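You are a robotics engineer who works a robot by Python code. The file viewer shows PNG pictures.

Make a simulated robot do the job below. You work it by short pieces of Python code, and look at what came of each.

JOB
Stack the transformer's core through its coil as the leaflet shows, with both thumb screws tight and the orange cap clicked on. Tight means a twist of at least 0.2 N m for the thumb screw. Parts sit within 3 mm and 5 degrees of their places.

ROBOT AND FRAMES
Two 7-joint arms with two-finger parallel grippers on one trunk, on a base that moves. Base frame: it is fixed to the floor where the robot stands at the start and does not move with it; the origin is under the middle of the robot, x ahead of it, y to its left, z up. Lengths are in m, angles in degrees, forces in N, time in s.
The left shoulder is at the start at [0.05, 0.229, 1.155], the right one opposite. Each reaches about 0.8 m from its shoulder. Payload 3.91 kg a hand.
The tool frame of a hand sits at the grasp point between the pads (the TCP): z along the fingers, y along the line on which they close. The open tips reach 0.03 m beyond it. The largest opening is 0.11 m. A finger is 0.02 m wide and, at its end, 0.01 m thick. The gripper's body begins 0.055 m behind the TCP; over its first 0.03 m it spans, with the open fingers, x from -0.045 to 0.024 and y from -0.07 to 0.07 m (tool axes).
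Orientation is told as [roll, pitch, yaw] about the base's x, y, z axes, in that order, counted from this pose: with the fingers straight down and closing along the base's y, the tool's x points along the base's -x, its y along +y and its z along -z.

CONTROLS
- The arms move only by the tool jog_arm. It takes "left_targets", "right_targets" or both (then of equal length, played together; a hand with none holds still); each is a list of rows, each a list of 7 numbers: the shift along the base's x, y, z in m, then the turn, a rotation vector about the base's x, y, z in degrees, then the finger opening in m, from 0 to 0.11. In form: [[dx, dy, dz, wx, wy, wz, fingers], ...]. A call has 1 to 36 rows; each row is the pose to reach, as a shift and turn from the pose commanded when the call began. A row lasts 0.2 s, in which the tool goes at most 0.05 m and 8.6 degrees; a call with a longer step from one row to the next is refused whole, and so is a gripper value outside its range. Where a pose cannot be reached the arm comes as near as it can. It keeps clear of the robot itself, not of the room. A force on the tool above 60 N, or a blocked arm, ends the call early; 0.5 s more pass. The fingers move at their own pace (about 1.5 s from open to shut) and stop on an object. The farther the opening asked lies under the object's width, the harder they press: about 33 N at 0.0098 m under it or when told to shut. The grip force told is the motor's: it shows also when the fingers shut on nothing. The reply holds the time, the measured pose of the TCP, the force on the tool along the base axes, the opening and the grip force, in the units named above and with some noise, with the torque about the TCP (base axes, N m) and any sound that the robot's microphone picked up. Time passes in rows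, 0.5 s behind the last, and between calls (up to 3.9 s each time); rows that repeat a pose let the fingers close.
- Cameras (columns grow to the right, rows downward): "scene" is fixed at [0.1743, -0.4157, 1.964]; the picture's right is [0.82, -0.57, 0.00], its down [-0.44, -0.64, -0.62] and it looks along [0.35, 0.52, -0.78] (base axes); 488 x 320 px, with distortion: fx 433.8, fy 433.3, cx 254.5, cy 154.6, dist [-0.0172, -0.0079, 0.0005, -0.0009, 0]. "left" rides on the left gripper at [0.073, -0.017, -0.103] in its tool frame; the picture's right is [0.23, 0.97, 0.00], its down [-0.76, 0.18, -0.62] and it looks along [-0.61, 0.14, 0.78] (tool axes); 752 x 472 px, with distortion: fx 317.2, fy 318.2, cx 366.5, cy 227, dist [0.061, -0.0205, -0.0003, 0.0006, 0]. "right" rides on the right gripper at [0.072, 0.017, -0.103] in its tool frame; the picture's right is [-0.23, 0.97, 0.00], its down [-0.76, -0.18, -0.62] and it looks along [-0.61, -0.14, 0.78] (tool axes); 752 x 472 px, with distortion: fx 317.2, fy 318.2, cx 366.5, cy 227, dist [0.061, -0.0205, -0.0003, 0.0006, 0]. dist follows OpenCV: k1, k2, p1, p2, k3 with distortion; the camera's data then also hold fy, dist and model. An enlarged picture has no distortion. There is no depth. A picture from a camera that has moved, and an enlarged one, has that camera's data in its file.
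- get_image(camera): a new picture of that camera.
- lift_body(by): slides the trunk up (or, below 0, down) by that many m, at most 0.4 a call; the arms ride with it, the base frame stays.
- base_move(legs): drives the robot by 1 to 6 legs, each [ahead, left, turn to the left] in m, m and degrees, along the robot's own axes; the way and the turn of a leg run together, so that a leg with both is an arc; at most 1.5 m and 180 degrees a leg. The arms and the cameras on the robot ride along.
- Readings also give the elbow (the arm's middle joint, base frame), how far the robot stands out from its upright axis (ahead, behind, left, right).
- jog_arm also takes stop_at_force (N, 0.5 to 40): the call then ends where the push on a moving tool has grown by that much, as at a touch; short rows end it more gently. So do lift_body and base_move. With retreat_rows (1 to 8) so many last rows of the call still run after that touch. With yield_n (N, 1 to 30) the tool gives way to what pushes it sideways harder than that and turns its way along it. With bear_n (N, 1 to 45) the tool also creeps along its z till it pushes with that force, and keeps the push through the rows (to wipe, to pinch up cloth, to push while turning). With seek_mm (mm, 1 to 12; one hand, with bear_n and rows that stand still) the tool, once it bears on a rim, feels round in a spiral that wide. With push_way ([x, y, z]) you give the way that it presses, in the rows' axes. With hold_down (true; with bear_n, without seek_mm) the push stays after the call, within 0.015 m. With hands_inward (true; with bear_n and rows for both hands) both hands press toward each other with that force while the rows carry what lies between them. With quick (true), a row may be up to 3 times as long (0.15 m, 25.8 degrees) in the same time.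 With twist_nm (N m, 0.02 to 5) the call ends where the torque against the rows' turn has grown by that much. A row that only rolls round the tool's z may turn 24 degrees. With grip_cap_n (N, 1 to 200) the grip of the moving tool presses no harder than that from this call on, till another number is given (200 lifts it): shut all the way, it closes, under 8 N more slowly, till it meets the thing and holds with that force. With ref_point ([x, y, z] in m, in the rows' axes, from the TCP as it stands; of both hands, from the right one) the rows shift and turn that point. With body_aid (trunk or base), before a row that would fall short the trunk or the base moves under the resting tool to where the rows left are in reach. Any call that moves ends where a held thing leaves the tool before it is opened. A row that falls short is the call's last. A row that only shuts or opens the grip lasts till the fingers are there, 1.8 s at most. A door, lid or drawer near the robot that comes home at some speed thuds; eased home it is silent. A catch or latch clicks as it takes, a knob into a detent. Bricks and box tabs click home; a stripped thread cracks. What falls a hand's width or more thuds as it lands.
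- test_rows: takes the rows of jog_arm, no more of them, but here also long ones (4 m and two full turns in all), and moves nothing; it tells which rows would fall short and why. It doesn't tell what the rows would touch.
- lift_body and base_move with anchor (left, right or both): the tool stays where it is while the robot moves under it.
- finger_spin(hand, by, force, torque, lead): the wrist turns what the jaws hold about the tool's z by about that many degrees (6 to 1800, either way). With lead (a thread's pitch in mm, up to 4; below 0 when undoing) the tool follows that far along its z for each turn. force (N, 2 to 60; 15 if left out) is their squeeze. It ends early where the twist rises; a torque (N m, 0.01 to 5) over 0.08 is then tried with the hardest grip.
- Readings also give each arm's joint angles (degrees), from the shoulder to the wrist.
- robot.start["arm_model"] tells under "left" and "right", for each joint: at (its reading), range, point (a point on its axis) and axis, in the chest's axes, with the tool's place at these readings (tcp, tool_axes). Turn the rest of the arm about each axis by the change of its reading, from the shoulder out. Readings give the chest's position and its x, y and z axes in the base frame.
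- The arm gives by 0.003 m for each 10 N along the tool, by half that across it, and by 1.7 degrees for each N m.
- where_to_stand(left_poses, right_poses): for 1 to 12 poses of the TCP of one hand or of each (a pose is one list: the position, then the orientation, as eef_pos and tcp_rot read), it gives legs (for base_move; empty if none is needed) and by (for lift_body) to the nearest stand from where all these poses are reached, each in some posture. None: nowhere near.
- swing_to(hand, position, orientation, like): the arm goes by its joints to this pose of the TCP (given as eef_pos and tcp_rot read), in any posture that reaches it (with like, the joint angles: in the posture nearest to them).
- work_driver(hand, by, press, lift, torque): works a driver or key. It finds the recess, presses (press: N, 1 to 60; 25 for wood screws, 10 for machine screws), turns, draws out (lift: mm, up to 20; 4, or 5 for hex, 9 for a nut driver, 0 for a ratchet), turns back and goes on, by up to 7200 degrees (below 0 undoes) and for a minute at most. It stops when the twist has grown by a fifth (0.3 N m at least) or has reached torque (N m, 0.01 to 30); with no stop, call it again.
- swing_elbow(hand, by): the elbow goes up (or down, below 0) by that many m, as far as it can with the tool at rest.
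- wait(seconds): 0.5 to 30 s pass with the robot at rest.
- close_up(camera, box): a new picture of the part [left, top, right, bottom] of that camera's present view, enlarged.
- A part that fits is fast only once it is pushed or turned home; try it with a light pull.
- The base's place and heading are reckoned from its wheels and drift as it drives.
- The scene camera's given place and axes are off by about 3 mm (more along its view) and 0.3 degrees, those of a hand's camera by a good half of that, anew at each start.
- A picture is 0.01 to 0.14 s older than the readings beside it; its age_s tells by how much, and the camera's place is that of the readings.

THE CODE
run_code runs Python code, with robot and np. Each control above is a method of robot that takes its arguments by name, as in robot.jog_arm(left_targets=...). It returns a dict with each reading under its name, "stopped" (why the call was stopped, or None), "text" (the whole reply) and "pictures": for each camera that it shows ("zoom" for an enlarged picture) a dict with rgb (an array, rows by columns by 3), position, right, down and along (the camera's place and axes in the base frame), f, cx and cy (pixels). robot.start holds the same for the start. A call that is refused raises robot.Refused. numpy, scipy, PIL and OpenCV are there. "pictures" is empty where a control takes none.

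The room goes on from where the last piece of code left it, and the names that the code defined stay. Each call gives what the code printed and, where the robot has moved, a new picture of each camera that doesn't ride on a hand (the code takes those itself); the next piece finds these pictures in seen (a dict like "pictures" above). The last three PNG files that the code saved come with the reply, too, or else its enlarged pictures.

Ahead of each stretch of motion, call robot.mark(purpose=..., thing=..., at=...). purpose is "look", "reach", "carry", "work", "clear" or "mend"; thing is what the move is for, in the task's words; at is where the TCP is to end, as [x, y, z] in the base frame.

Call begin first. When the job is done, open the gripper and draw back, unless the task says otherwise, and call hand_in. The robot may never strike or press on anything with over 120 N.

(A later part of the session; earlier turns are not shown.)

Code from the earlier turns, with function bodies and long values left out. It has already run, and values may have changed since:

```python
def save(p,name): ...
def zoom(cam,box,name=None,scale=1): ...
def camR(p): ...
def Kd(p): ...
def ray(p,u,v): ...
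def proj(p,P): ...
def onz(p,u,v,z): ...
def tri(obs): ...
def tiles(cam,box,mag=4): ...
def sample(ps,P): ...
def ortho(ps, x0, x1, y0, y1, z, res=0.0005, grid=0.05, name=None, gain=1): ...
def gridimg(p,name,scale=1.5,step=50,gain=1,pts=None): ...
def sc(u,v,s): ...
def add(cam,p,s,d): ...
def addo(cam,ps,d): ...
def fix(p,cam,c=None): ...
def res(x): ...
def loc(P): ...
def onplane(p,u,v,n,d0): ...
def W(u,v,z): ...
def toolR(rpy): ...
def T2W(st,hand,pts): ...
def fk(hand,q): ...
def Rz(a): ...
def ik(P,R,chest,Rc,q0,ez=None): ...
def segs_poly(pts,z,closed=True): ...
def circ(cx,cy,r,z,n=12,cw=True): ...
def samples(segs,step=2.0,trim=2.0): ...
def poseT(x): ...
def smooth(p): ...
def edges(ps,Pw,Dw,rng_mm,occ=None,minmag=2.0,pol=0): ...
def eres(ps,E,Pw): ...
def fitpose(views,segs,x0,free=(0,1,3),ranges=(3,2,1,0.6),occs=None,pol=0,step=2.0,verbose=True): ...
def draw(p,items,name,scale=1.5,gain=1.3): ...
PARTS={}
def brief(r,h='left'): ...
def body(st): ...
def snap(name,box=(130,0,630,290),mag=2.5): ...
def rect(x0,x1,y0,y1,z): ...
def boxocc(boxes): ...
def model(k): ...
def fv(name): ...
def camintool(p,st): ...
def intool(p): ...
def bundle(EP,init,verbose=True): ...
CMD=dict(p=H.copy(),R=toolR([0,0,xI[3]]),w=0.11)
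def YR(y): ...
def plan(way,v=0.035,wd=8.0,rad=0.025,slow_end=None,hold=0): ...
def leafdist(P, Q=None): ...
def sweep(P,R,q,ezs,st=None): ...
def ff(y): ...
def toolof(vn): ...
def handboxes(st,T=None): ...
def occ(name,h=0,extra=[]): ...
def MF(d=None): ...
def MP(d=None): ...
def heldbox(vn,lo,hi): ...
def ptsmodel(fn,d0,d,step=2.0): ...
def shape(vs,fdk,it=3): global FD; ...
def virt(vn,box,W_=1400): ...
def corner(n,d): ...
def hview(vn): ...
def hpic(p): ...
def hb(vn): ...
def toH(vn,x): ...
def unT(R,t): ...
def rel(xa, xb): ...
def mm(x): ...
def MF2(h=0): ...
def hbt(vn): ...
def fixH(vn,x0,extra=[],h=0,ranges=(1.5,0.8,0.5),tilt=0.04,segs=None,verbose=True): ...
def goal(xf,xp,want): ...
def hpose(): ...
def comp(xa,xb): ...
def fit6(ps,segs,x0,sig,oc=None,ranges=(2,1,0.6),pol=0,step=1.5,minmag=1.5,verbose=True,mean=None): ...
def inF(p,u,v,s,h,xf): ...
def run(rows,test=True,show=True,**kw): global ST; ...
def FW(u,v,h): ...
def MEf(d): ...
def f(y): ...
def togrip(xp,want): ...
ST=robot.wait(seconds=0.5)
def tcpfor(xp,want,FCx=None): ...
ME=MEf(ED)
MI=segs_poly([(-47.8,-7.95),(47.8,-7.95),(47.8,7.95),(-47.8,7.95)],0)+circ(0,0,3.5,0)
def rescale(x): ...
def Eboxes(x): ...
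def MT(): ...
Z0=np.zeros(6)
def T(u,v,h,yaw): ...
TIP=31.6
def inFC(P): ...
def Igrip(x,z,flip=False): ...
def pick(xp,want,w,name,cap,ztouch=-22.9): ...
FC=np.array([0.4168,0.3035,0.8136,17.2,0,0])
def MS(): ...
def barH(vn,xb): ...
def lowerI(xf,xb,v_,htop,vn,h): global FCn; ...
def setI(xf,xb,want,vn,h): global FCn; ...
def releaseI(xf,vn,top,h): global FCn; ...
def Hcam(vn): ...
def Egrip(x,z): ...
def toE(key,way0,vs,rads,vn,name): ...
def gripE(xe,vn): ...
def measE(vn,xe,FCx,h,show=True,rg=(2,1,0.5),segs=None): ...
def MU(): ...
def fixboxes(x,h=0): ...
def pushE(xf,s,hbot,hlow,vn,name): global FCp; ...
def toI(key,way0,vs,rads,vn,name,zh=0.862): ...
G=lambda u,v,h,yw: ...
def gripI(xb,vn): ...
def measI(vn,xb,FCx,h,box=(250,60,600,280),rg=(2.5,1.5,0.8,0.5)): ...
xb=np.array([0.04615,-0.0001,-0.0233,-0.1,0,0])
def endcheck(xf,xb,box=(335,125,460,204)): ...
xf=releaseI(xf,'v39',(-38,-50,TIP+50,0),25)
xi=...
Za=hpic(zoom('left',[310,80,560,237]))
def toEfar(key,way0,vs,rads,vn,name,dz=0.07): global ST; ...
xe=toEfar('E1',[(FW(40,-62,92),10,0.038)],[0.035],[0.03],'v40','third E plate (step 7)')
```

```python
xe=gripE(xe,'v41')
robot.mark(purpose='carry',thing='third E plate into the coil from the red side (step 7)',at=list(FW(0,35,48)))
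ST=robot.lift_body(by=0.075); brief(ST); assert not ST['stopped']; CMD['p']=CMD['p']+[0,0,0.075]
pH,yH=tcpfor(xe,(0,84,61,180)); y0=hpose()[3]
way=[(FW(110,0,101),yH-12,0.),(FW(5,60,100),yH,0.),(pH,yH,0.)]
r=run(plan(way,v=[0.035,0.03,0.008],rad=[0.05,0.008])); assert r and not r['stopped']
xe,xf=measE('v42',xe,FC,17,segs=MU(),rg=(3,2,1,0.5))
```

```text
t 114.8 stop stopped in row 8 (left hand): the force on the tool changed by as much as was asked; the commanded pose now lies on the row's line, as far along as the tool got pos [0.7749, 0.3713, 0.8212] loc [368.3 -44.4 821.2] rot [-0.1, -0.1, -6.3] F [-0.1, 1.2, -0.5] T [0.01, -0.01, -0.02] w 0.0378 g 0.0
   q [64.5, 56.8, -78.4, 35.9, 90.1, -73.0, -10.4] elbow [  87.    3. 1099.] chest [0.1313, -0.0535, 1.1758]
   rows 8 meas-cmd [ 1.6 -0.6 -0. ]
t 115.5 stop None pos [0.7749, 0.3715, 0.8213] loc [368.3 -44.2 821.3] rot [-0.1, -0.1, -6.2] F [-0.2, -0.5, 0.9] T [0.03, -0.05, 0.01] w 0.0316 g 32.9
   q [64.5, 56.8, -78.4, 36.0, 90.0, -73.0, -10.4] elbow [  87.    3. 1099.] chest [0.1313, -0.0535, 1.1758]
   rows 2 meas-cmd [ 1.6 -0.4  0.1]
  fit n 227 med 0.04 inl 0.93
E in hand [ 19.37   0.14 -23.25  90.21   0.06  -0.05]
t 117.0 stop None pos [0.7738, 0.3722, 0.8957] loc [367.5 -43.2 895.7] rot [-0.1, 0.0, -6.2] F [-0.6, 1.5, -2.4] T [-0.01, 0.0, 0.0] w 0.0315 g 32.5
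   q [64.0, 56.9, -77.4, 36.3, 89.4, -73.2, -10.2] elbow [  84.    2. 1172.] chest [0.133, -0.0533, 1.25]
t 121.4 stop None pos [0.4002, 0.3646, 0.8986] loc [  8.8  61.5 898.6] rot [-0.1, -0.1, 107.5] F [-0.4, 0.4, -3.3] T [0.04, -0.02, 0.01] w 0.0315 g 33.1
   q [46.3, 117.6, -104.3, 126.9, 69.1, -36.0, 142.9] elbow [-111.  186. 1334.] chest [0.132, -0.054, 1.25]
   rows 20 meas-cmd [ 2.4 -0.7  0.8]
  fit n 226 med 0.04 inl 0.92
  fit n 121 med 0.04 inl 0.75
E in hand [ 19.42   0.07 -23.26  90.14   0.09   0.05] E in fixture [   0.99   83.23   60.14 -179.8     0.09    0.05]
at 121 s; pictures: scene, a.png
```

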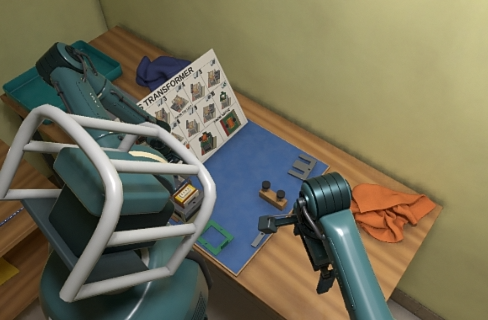

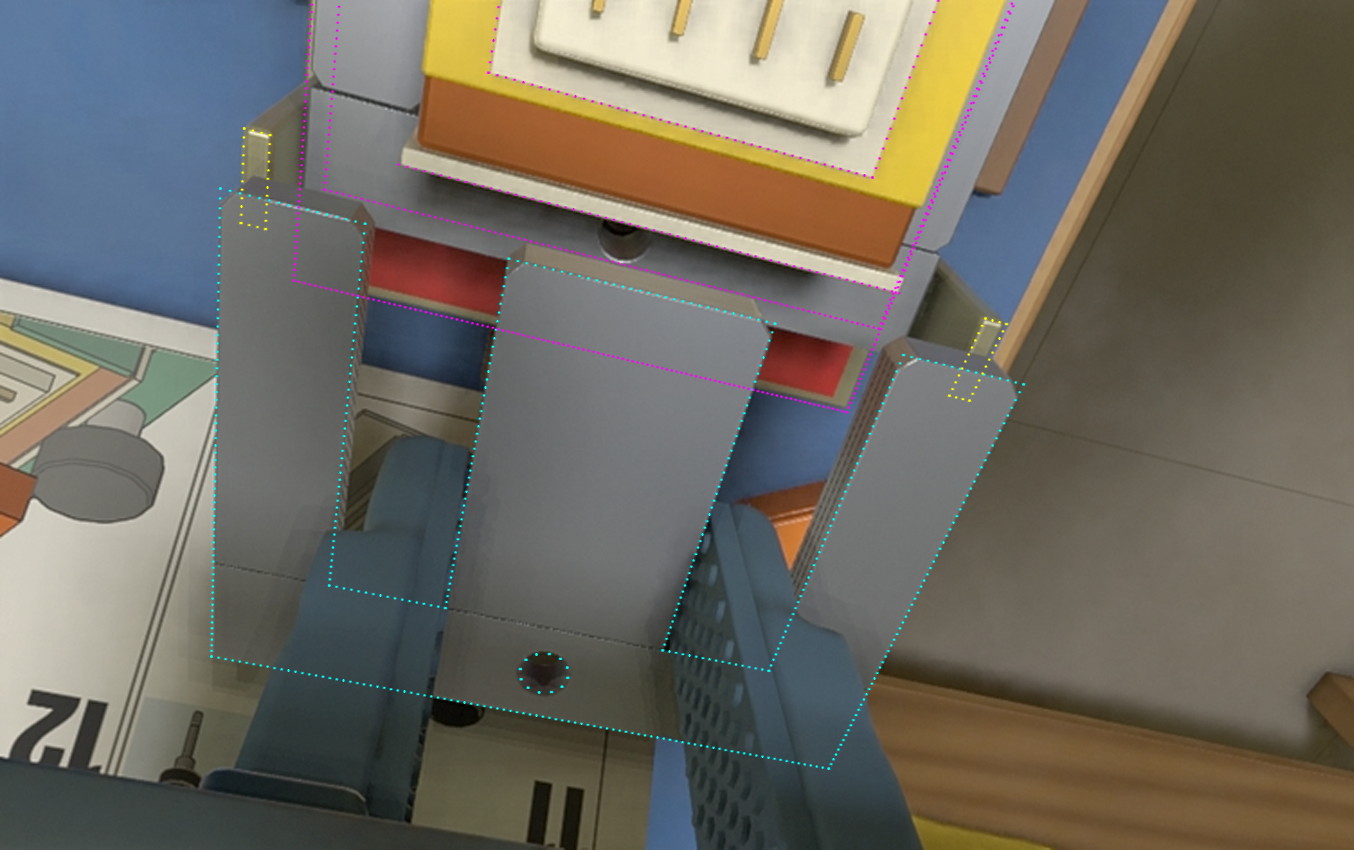

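```python
FCL=comp(hpose(),xf)
p,R=goal(xf,xe,(0.25,82.3,28.3,180)); p1=p.copy(); p1[2]=CMD['p'][2]-0.008
r=run(plan([(p1,R,0),(p,R,0)],v=[0.004,0.005],rad=0),stop_at_force=3.5); assert r
xe,xf=measE('v43',xe,FCL,17,segs=MU(),rg=(1.5,0.8,0.5))
```

```text
t 123.3 stop None pos [0.3981, 0.3673, 0.8656] loc [  7.6  64.7 865.6] rot [-0.1, -0.1, 107.5] F [0.1, -0.2, -2.7] T [-0.01, 0.01, -0.01] w 0.0315 g 32.8
   q [46.7, 112.1, -109.0, 123.1, 63.2, -32.6, 148.5] elbow [ -89.  182. 1315.] chest [0.1319, -0.0539, 1.25]
   rows 8 meas-cmd [ 0.8  3.2 -0.4]
  fit n 203 med 0.04 inl 0.96
  fit n 100 med 0.09 inl 0.86
E in hand [ 19.41   0.05 -23.23  90.13  -0.02  -0.02] E in fixture [  -0.35   82.59   29.24 -179.38   -0.02   -0.02]
at 123 s; pictures: scene, a.png
```

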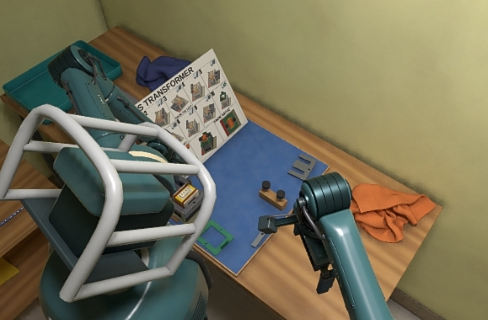

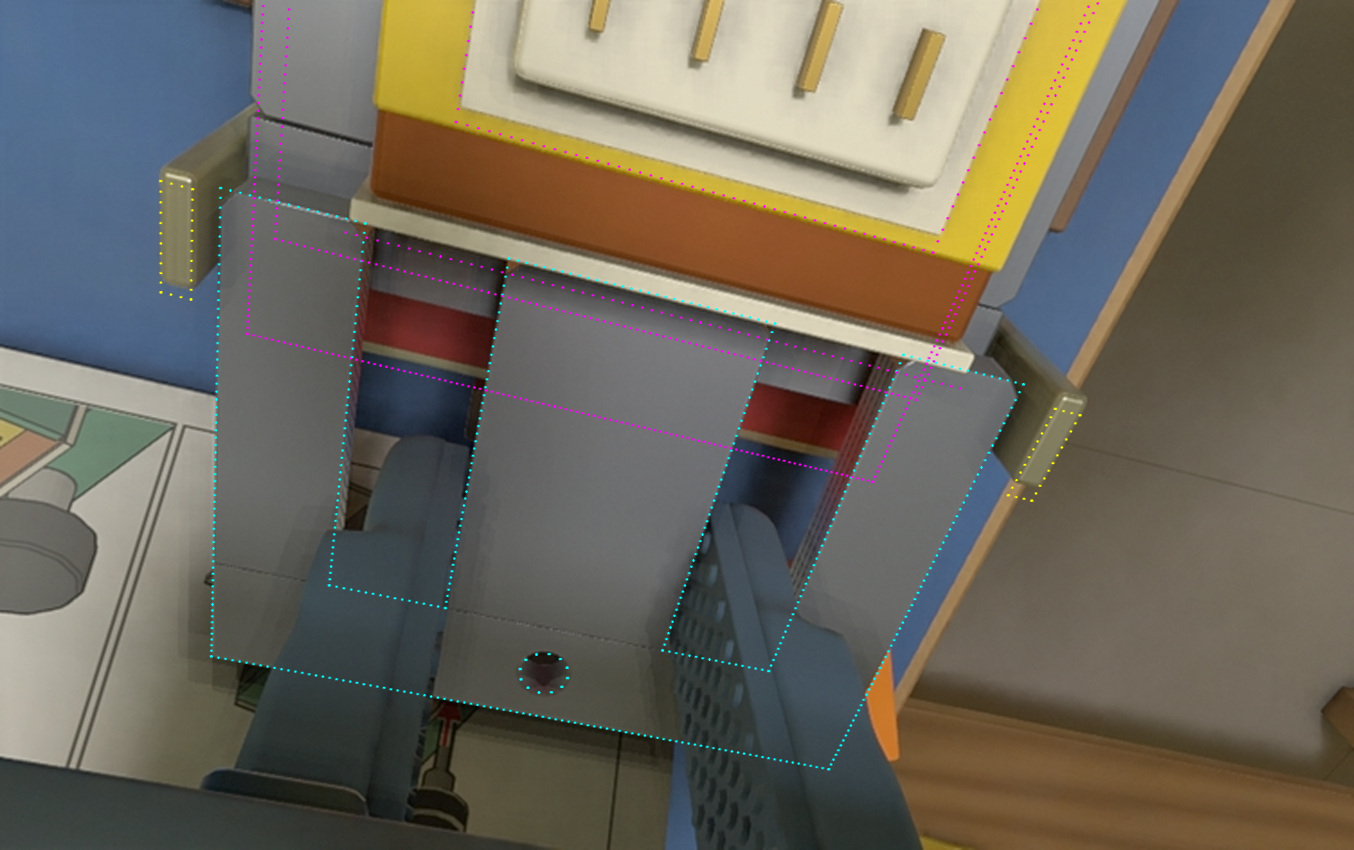

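```python
def fixBest(vn,x0,extra,h,segs,offs=((0,0),(2,0),(-2,0),(0,2),(0,-2))):
    ps=hview(vn); P,D=samples(segs,1.5); best=None
    for dx,dy in offs:
        xs_=np.array(x0,float); xs_[:2]+=np.array([dx,dy])/1000
        oc=lambda x:boxocc(hb(vn)+fixboxes(x,h)+extra)
        x=fit6(ps,segs,xs_,[5,5,3,2,0.04,0.04],oc=oc,ranges=(1.5,0.8,0.5),verbose=False)
        R,t=poseT(x); E=edges(ps,P@R.T+t,D@R.T,0.5,oc(x),minmag=1.5); sc_=(np.abs(eres(ps,E,P@R.T+t))<0.15).sum() if len(E) else 0
        if best is None or sc_>best[0]: best=(sc_,x)
    print('  best inliers',best[0]); return best[1]
xf=fixBest('v43',rel(hpose(),FCL),Eboxes(xe),17,MU()); print('E in fixture',mm(rel(xf,xe)))
Za=hpic(zoom('left',[190,0,610,264])); draw(Za,[(ME,xe,(0,255,255)),(MU(),xf,(255,0,255))],'a.png',1.8,gain=1.3)
```

```text
best inliers 97
E in fixture [   0.07   84.07   28.97 -179.78   -0.03   -0.03]
at 123 s; pictures: a.png
```

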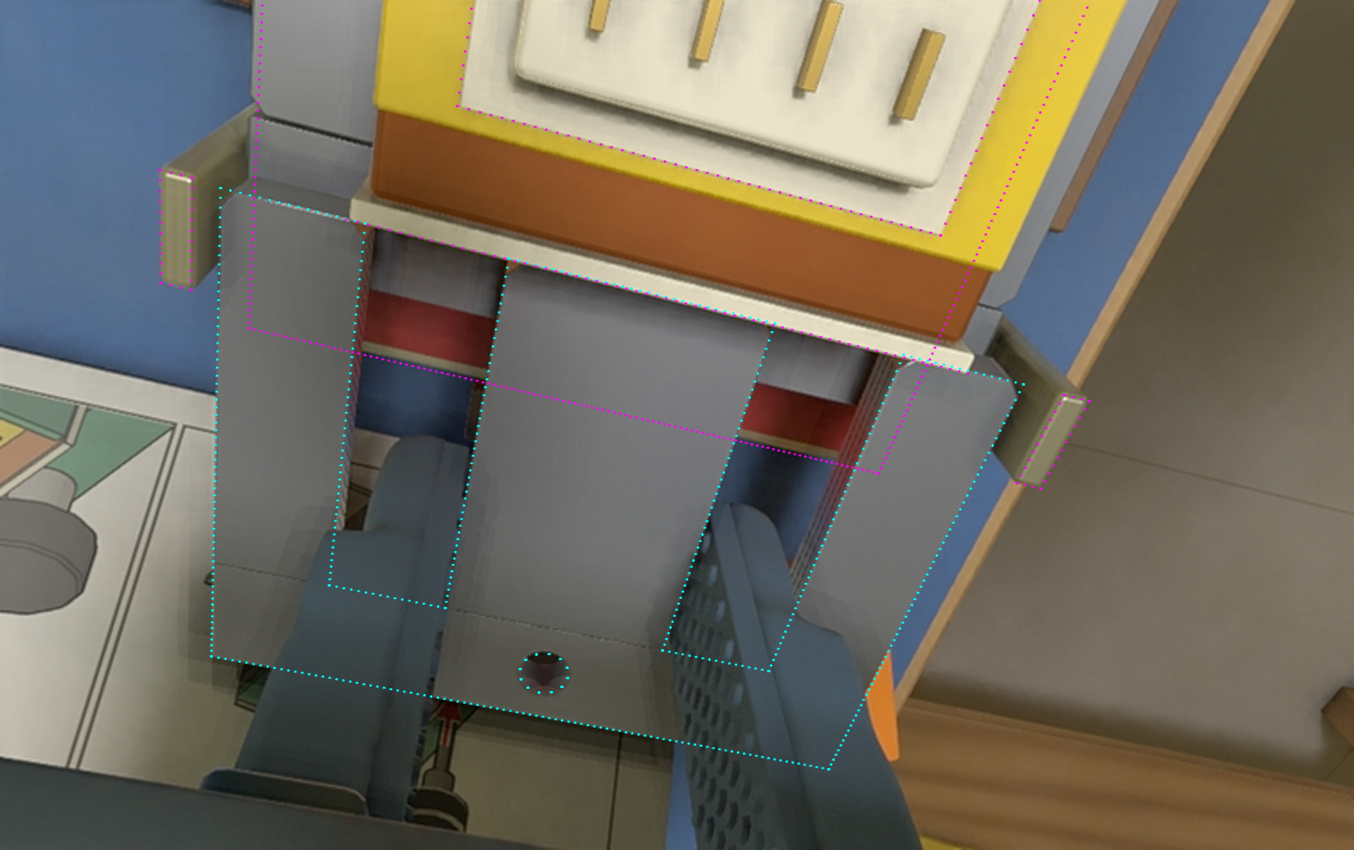

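```python
def measE(vn,xe,FCx,h,show=True):
    snap(vn,(150,0,650,290)); x0=rel(hpose(),FCx); x0[4:]=0
    xe=fit6(hview(vn),ME,xe,[1,1,1,1,0.5,1],oc=lambda x:boxocc(hb(vn)+fixboxes(x0)),pol=0,ranges=(0.8,0.5))
    xf=fixBest(vn,x0,Eboxes(xe),h,MU()); print('E in hand',mm(xe),'E in fixture',mm(rel(xf,xe)))
    if show:
        Za=hpic(zoom('left',[190,0,610,264])); draw(Za,[(ME,xe,(0,255,255)),(MU(),xf,(255,0,255))],'a.png',1.8,gain=1.3)
    return xe,xf
FCL=comp(hpose(),xf)
way=[(*goal(xf,xe,(0,81.5,28.3,180)),0),(*goal(xf,xe,(0,74,28,180)),0),(*goal(xf,xe,(0,56.3,26.4,180)),0),(*goal(xf,xe,(0,56.3,24.6,180)),0)]
r=run(plan(way,v=[0.003,0.003,0.0045,0.001],rad=0.002),stop_at_force=7); assert r
xe,xf=measE('v44',xe,FCL,17)
```

```text
t 125.7 stop None pos [0.4068, 0.3391, 0.8621] loc [  7.4  35.2 862.1] rot [-0.1, 0.0, 106.8] F [-0.1, -0.3, -2.0] T [-0.01, -0.02, -0.02] w 0.0315 g 33.0
   q [48.2, 108.7, -108.9, 125.4, 57.9, -36.2, 155.9] elbow [ -77.  180. 1301.] chest [0.132, -0.054, 1.25]
   rows 11 meas-cmd [1.7 1.6 0.5]
  fit n 122 med 0.03 inl 0.91
  best inliers 187
E in hand [ 19.46   0.12 -23.33  90.17  -0.06  -0.07] E in fixture [  0.32  55.41  24.5  179.8   -0.06  -0.08]
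at 126 s; pictures: scene, a.png
```

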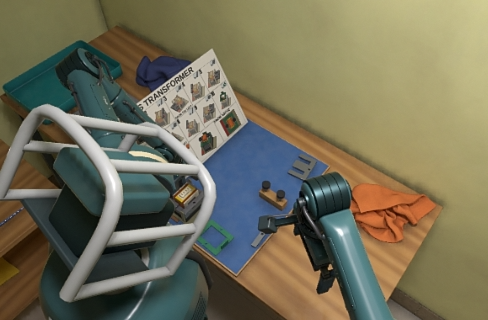

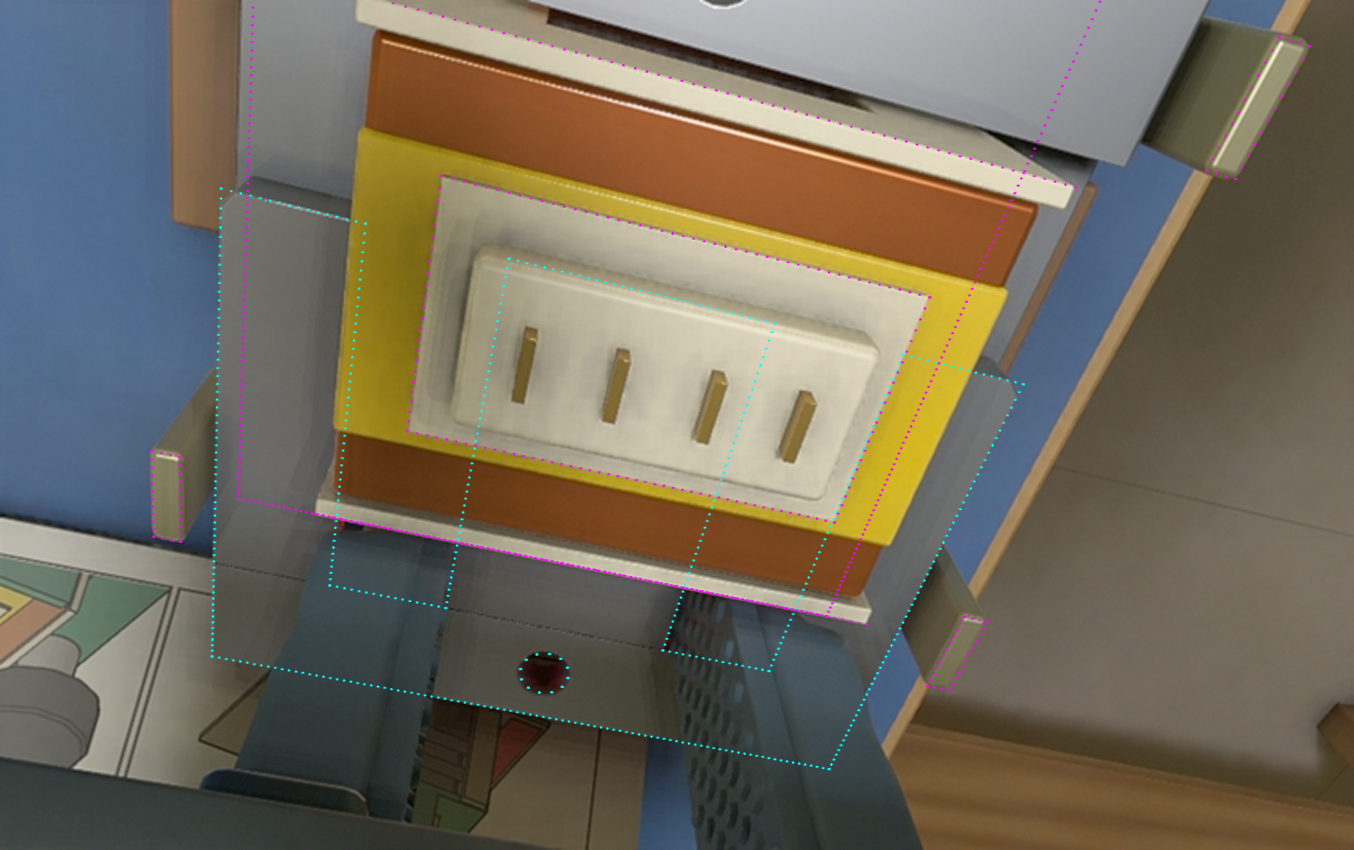

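```python
xf=pushE(xf,1,16.4,-2.5,'v45','third E plate')
```

```text
t 128.4 stop None pos [0.3942, 0.3769, 0.8654] loc [  6.7  75.  865.4] rot [-0.1, -0.1, 107.4] F [-0.1, -0.5, -0.2] T [-0.01, 0.02, 0.03] w 0.0504 g 0.1
   q [45.2, 112.5, -108.9, 121.6, 64.9, -30.5, 146.0] elbow [ -89.  184. 1318.] chest [0.1318, -0.0542, 1.25]
   rows 9 meas-cmd [0.9 1.9 0.6]
t 131.6 stop None pos [0.4017, 0.3512, 0.8432] loc [  6.2  48.2 843.2] rot [-0.1, -0.2, 107.4] F [-1.1, 3.8, 2.7] T [0.05, -0.05, -0.02] w 0.0504 g 0.1
   q [48.5, 107.0, -112.3, 121.8, 56.7, -32.8, 156.2] elbow [ -72.  182. 1294.] chest [0.1317, -0.0537, 1.2489]
   rows 15 meas-cmd [0.6 1.5 0.3]
  fit n 155 med 0.02 inl 0.98
tcp in fixture [-0.13 49.53 28.93 90.04  0.01 -0.  ]
  fit n 107 med 0.04 inl 0.82
E [   0.17   31.56   24.8  -179.94   -0.      0.  ]
at 132 s; pictures: scene, a.png
```

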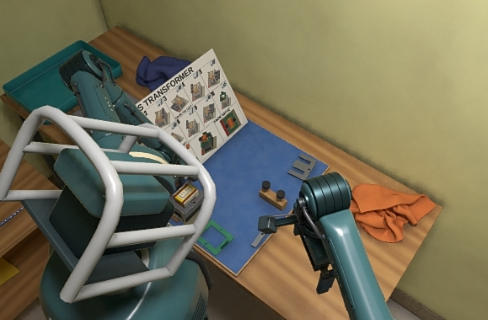

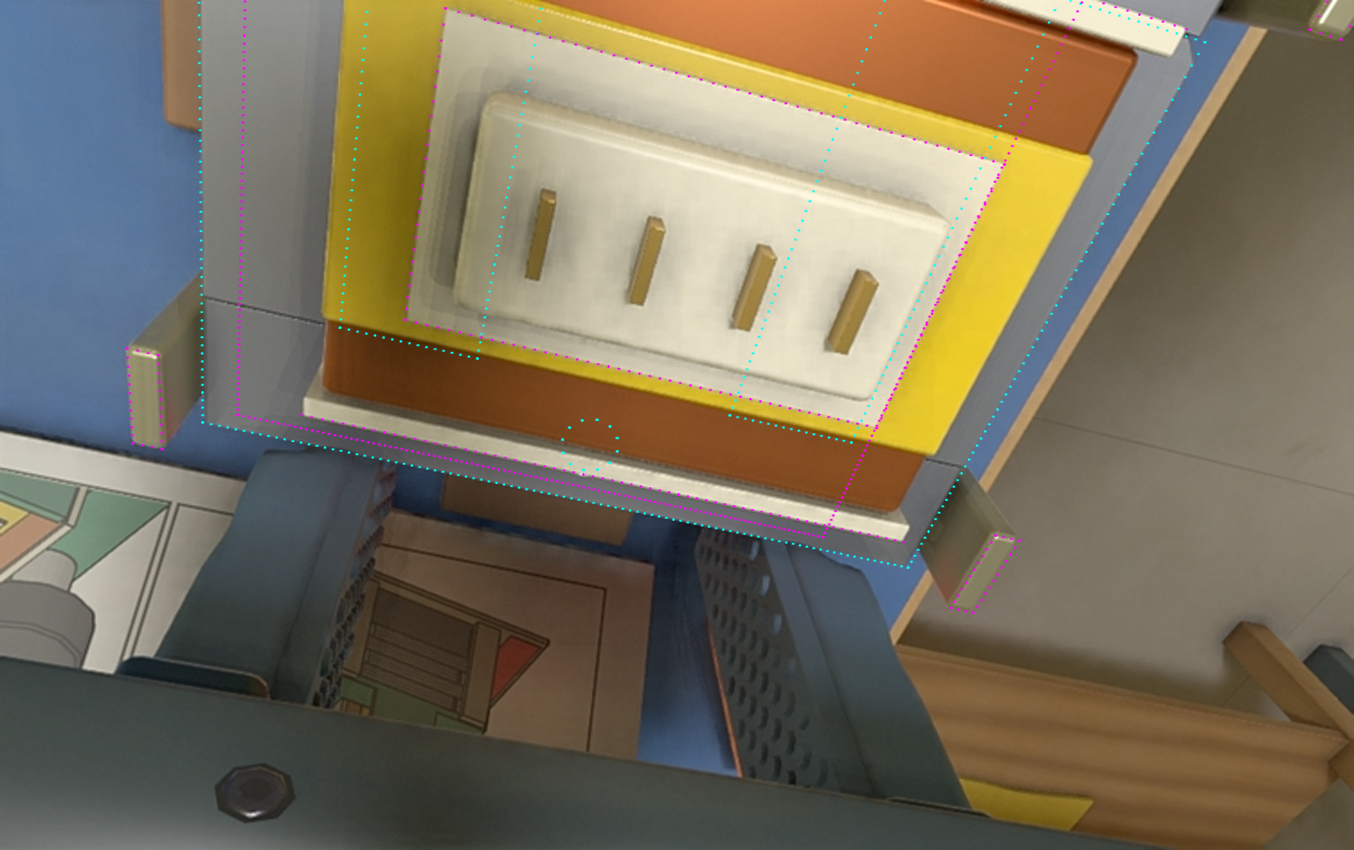

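```python
G=lambda u,v,h,yw:goal(xf,Z0,(u,v,h,yw))
xb=toI('I3',[(*G(0,55,TIP-2,90),0.05),(*G(3,55,TIP+68,90),0.04),(*G(15,-80,TIP+70,45),0.026)],[0.005,0.022,0.035],[0.003,0.008,0.04],'v46','fourth I bar (step 8)')
```

```text
t 135.5 stop None pos [0.5082, 0.0665, 0.8635] loc [  22.5 -255.3  863.5] rot [0.0, -0.3, 21.7] F [-0.2, 0.8, -0.2] T [-0.02, 0.01, 0.0] w 0.0262 g 0.0
   q [52.4, 59.3, -88.2, 121.4, 56.6, -74.7, 106.3] elbow [  67.   28. 1143.] chest [0.1318, -0.0539, 1.2489]
   rows 18 meas-cmd [0.7 1.  1.5]
  fit n 132 med 0.04 inl 0.94
bar in hand [ 44.6    2.86 -63.64  -0.27   0.     0.  ]
at 136 s; pictures: scene, a.png
```

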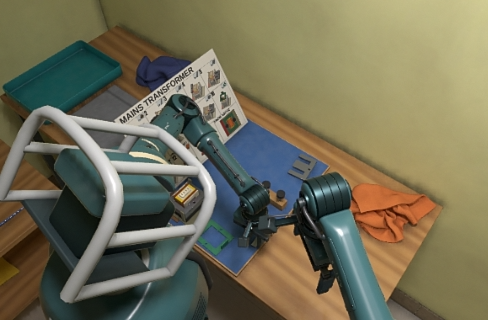

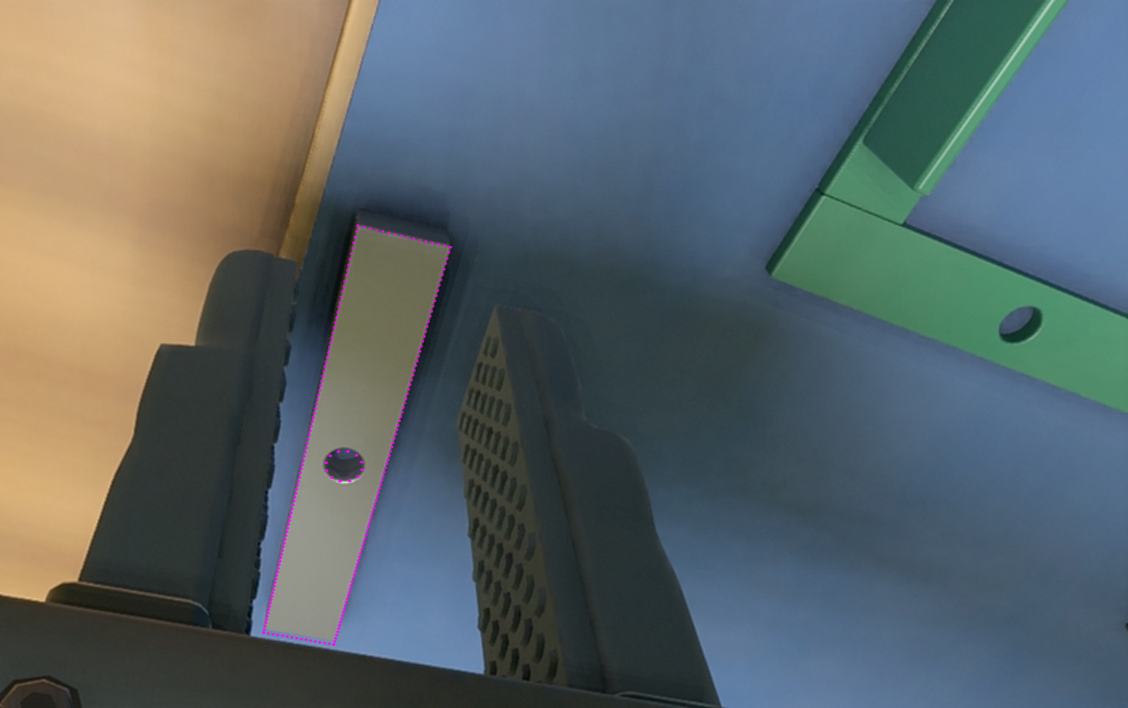

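```python
xb=gripI(xb,'v47')
snap('v47',(250,60,560,290)); a,hh,e=barH('v47',xb)
Za=hpic(zoom('left',[290,110,530,261])); draw(Za,[(MI,xb,(255,0,255))],'a.png',1.5,gain=1.5)
```

```text
t 137.9 stop None pos [0.5062, 0.0678, 0.8218] loc [  20.9 -253.5  821.8] rot [0.0, -0.4, 21.7] F [1.8, 0.0, 1.0] T [0.02, 0.02, -0.03] w 0.0261 g 0.1
   q [48.2, 57.1, -89.7, 116.0, 52.3, -70.0, 105.6] elbow [  58.   22. 1127.] chest [0.1317, -0.0539, 1.249]
   rows 11 meas-cmd [ 0.2 -0.4  1.1]
  fit n 76 med 0.05 inl 0.91
bar in hand [ 45.11   0.02 -23.27  -0.26   0.     0.  ]
t 139.1 stop None pos [0.5066, 0.0687, 0.8218] loc [  21.6 -252.7  821.8] rot [-0.1, -0.2, 21.7] F [-0.5, 0.7, 3.4] T [0.06, -0.07, -0.06] w 0.0153 g 19.9
   q [48.1, 57.4, -89.7, 116.1, 52.4, -69.8, 105.4] elbow [  57.   25. 1127.] chest [0.1315, -0.0539, 1.2489]
   rows 2 meas-cmd [0.6 0.5 1.1]
bar: sides [ 45.11  -0.32 -23.27  -0.55   0.     0.  ] hole x 44.90 end x 45.39
at 139 s; pictures: scene, a.png
```

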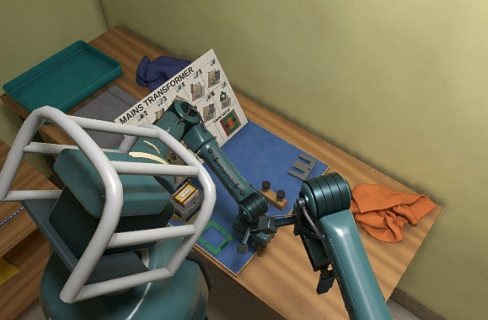

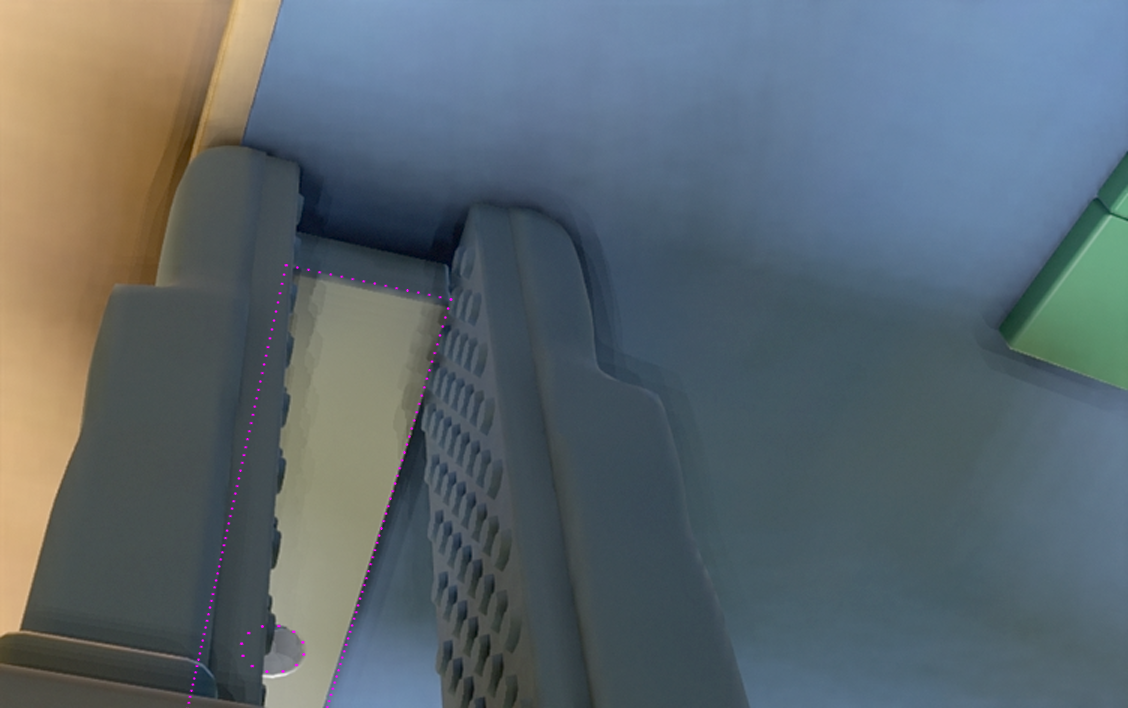

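```python
xb=np.array([0.0453,-0.0001,-0.0233,-0.1,0,0])
pH,yH=tcpfor(xb,(-1.0,35.5,49,0)); p0=CMD['p'].copy(); y0=hpose()[3]
way=[(p0+[0,0,0.04],y0,0.),(FW(5,-90,101),yH,0.),(FW(-20,10,101),yH,0.),(np.r_[pH[:2],FC[2]+0.099],yH,0.),(pH,yH,0.)]
robot.mark(purpose='carry',thing='fourth I bar to the red side of the coil (step 8)',at=list(FW(-45,32,56)))
r=run(plan(way,v=[0.02,0.035,0.03,0.02,0.01],rad=[0.02,0.04,0.02,0.004])); assert r and not r['stopped']
def measI(vn,xb,FCx,h,box=(250,60,600,280)):
    snap(vn,(130,20,620,290)); x0=rel(hpose(),FCx); x0[4:]=0
    a,hh,e=barH(vn,xb)
    xf=fixBest(vn,x0,[(poseT(xb),(-49,-9,-9),(49,9,1))],h,MS()); print('bar',mm(rel(xf,xb)))
    Za=hpic(zoom('left',list(box))); draw(Za,[(MS(),xf,(255,0,255)),(MP(),xf,(255,255,0)),(MI,xb,(0,255,255))],'a.png',1.8,gain=1.6)
    return xf
xf=measI('v48',xb,FC,25,(170,40,520,260))
```

```text
t 142.7 stop None pos [0.3641, 0.3229, 0.886] loc [-38.2  32.5 886. ] rot [-0.1, -0.1, 17.9] F [0.1, 0.0, -0.2] T [-0.01, 0.02, -0.02] w 0.0153 g 20.7
   q [43.0, 115.5, -109.1, 134.9, 48.8, -34.4, 73.8] elbow [ -99.  183. 1331.] chest [0.1321, -0.0537, 1.2497]
   rows 16 meas-cmd [ 2.  -0.8  0.1]
bar: sides [ 45.3   -0.29 -23.3   -0.41  -0.     0.  ] hole x 44.91 end x 45.27
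  best inliers 241
bar [-0.66 35.69 49.86  0.44 -0.02 -0.01]
at 143 s; pictures: scene, a.png
```

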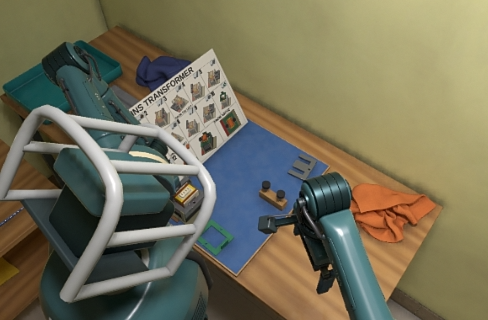

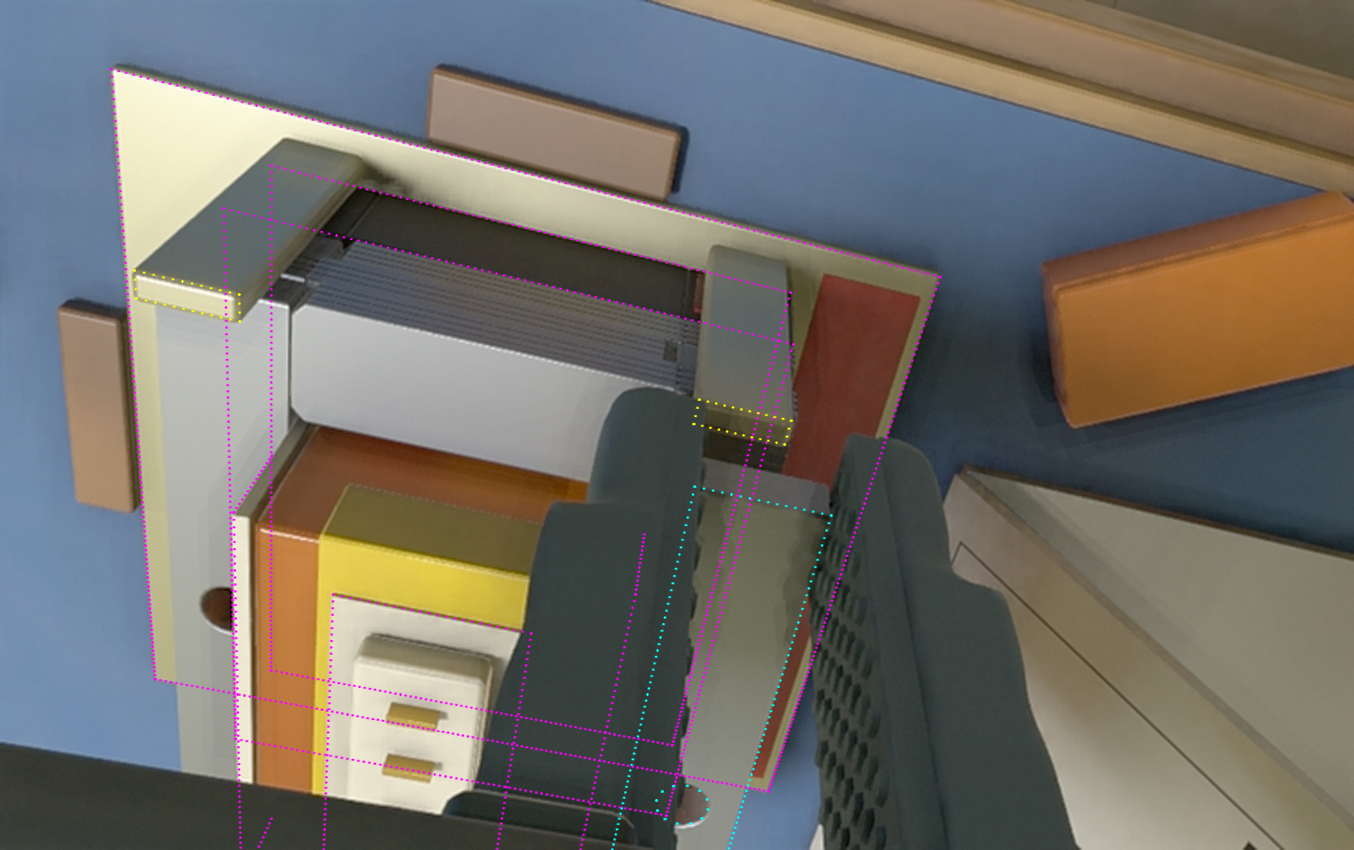

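```python
xb=np.array([0.0455,-0.00025,-0.0233,-0.35,0,0])
xf=lowerI(xf,xb,32.3,34.6,'v49',25)
Zc=endcheck(xf,xb,(290,125,415,204))
```

```text
t 144.4 stop None pos [0.3646, 0.3212, 0.8715] loc [-38.2  30.7 871.5] rot [-0.2, 0.0, 17.5] F [-0.6, -0.2, -0.9] T [-0.01, 0.02, 0.03] w 0.0153 g 20.9
   q [44.0, 112.1, -111.5, 133.0, 45.3, -34.2, 77.1] elbow [ -88.  180. 1316.] chest [0.1321, -0.0537, 1.2497]
   rows 7 meas-cmd [1.2 0.3 0.9]
  fit n 261 med 0.03 inl 0.87
bar [-0.34 31.92 34.24 -0.33 -0.02 -0.02]
at 144 s; pictures: scene, a.png
```

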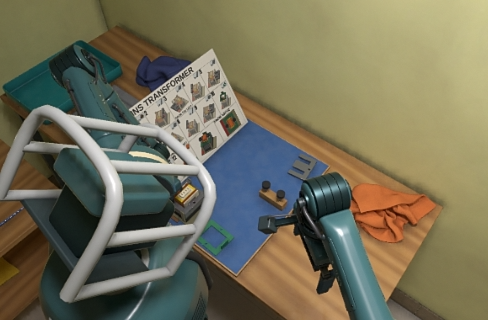

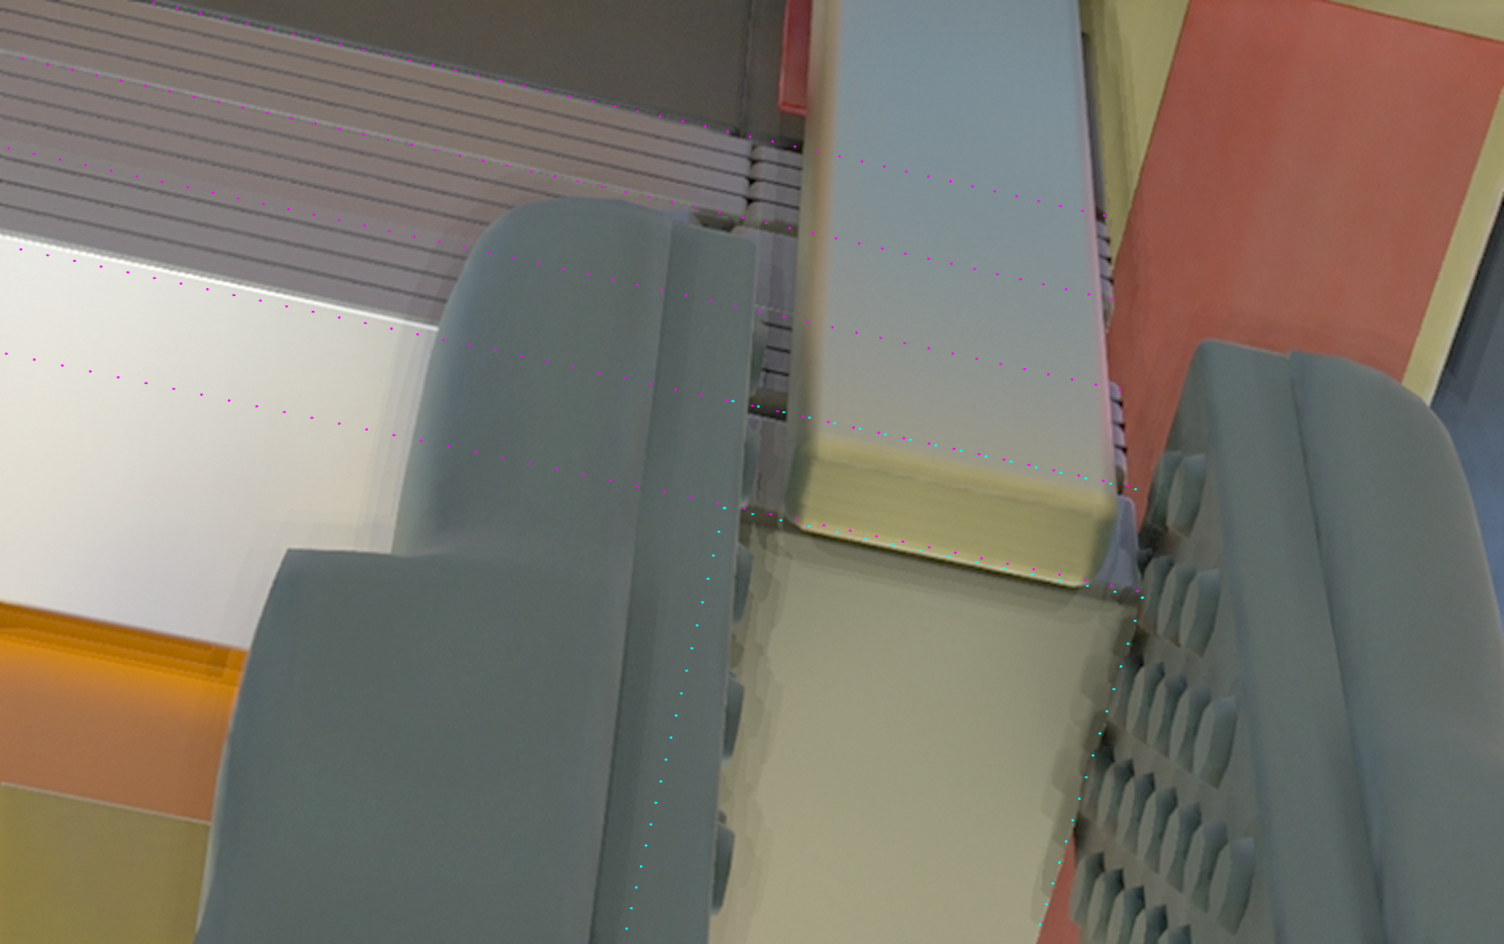

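```python
xf=setI(xf,xb,(-0.3,31.9,31.9,-0.1),'v50',25)
Zc=endcheck(xf,xb,(290,125,415,204))
```

```text
t 145.5 stop stopped in row 3 (left hand): the force on the tool changed by as much as was asked; the commanded pose now lies on the row's line, as far along as the tool got pos [0.3646, 0.3215, 0.8703] loc [-38.1  31.  870.3] rot [0.0, -0.3, 17.8] F [0.1, -0.3, -0.6] T [0.0, 0.01, -0.02] w 0.0153 g 20.3
   q [44.4, 111.9, -112.1, 133.0, 44.4, -34.5, 78.3] elbow [ -89.  182. 1314.] chest [0.132, -0.0538, 1.2497]
   rows 4 meas-cmd [ 1.2  0.7 -0. ]
  fit n 262 med 0.04 inl 0.87
bar [-0.19 32.74 33.05  0.07 -0.01 -0.02]
at 146 s; pictures: scene, a.png
```

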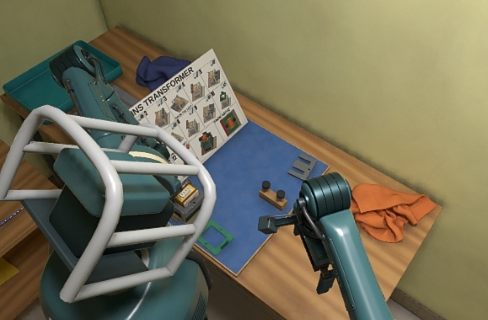

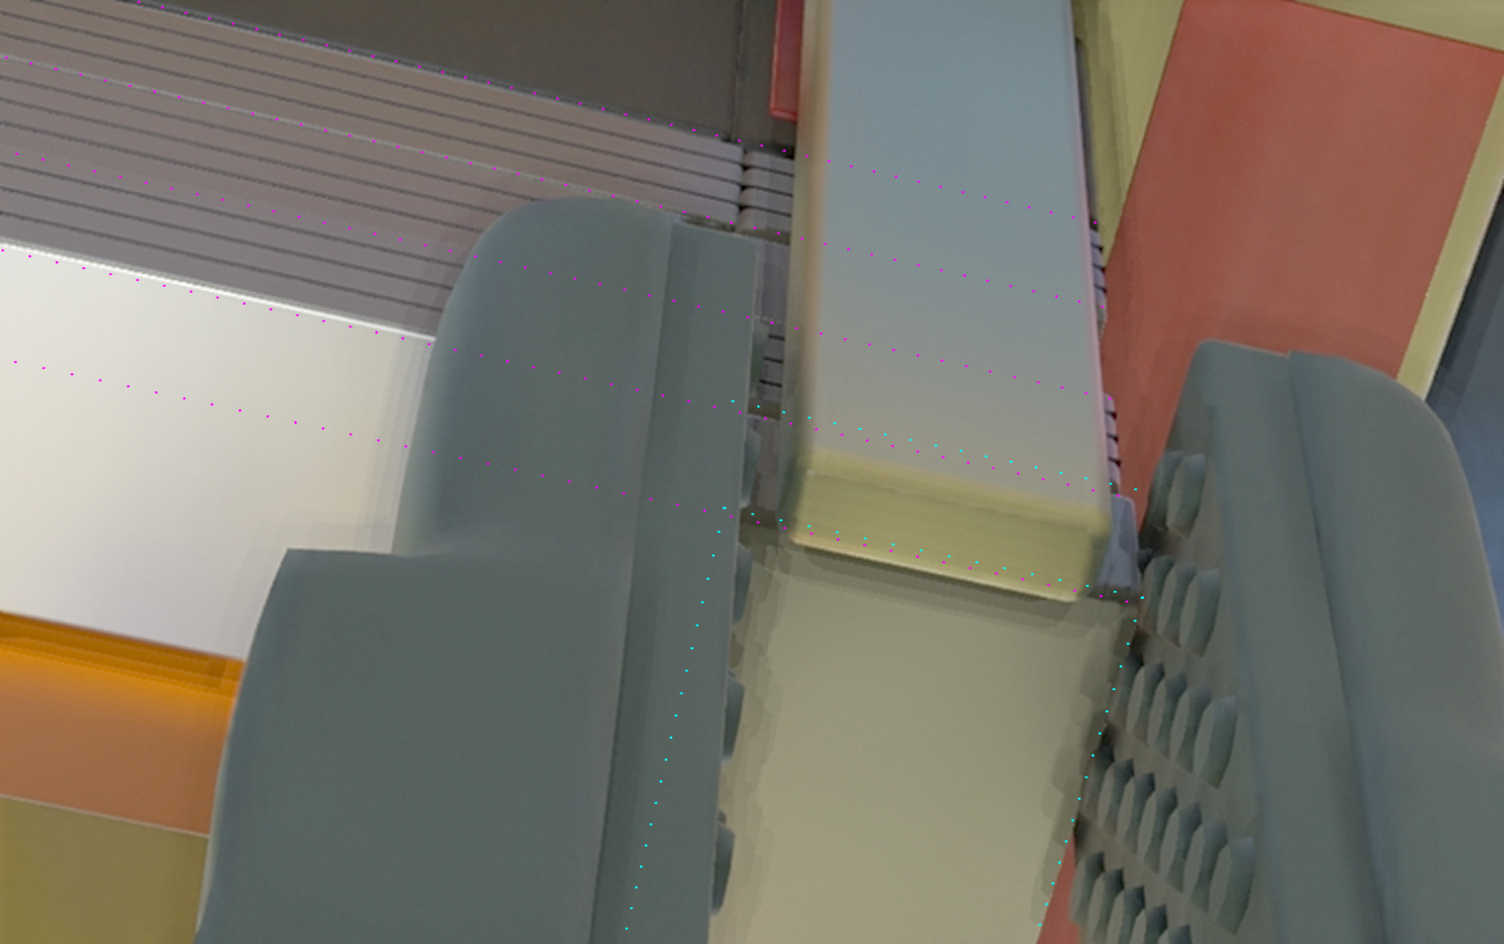

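```python
FCn=comp(hpose(),xf)
p,R=goal(xf,xb,(-0.25,31.6,32.8,0.07))
r=run(plan([(p,R,0)],v=0.001)); assert r
snap('v51',(130,20,620,290))
xf=fixH('v51',rel(hpose(),FCn),[(poseT(xb),(-49,-9,-9),(49,9,1))],h=25,segs=MS(),ranges=(1.5,0.8,0.5)); print('bar',mm(rel(xf,xb)))
Zc=endcheck(xf,xb,(290,125,415,204))
```

```text
t 146.2 stop None pos [0.3651, 0.3211, 0.8703] loc [-37.8  30.5 870.3] rot [0.0, -0.3, 17.9] F [-0.8, -0.1, -0.8] T [0.04, 0.0, 0.02] w 0.0153 g 20.4
   q [44.4, 111.8, -112.0, 133.0, 44.4, -34.7, 78.3] elbow [ -85.  181. 1316.] chest [0.1319, -0.0538, 1.2497]
   rows 3 meas-cmd [1.4 1.4 0.2]
  fit n 262 med 0.05 inl 0.87
bar [ 0.19 32.31 33.    0.12  0.   -0.03]
at 146 s; pictures: scene, a.png
```

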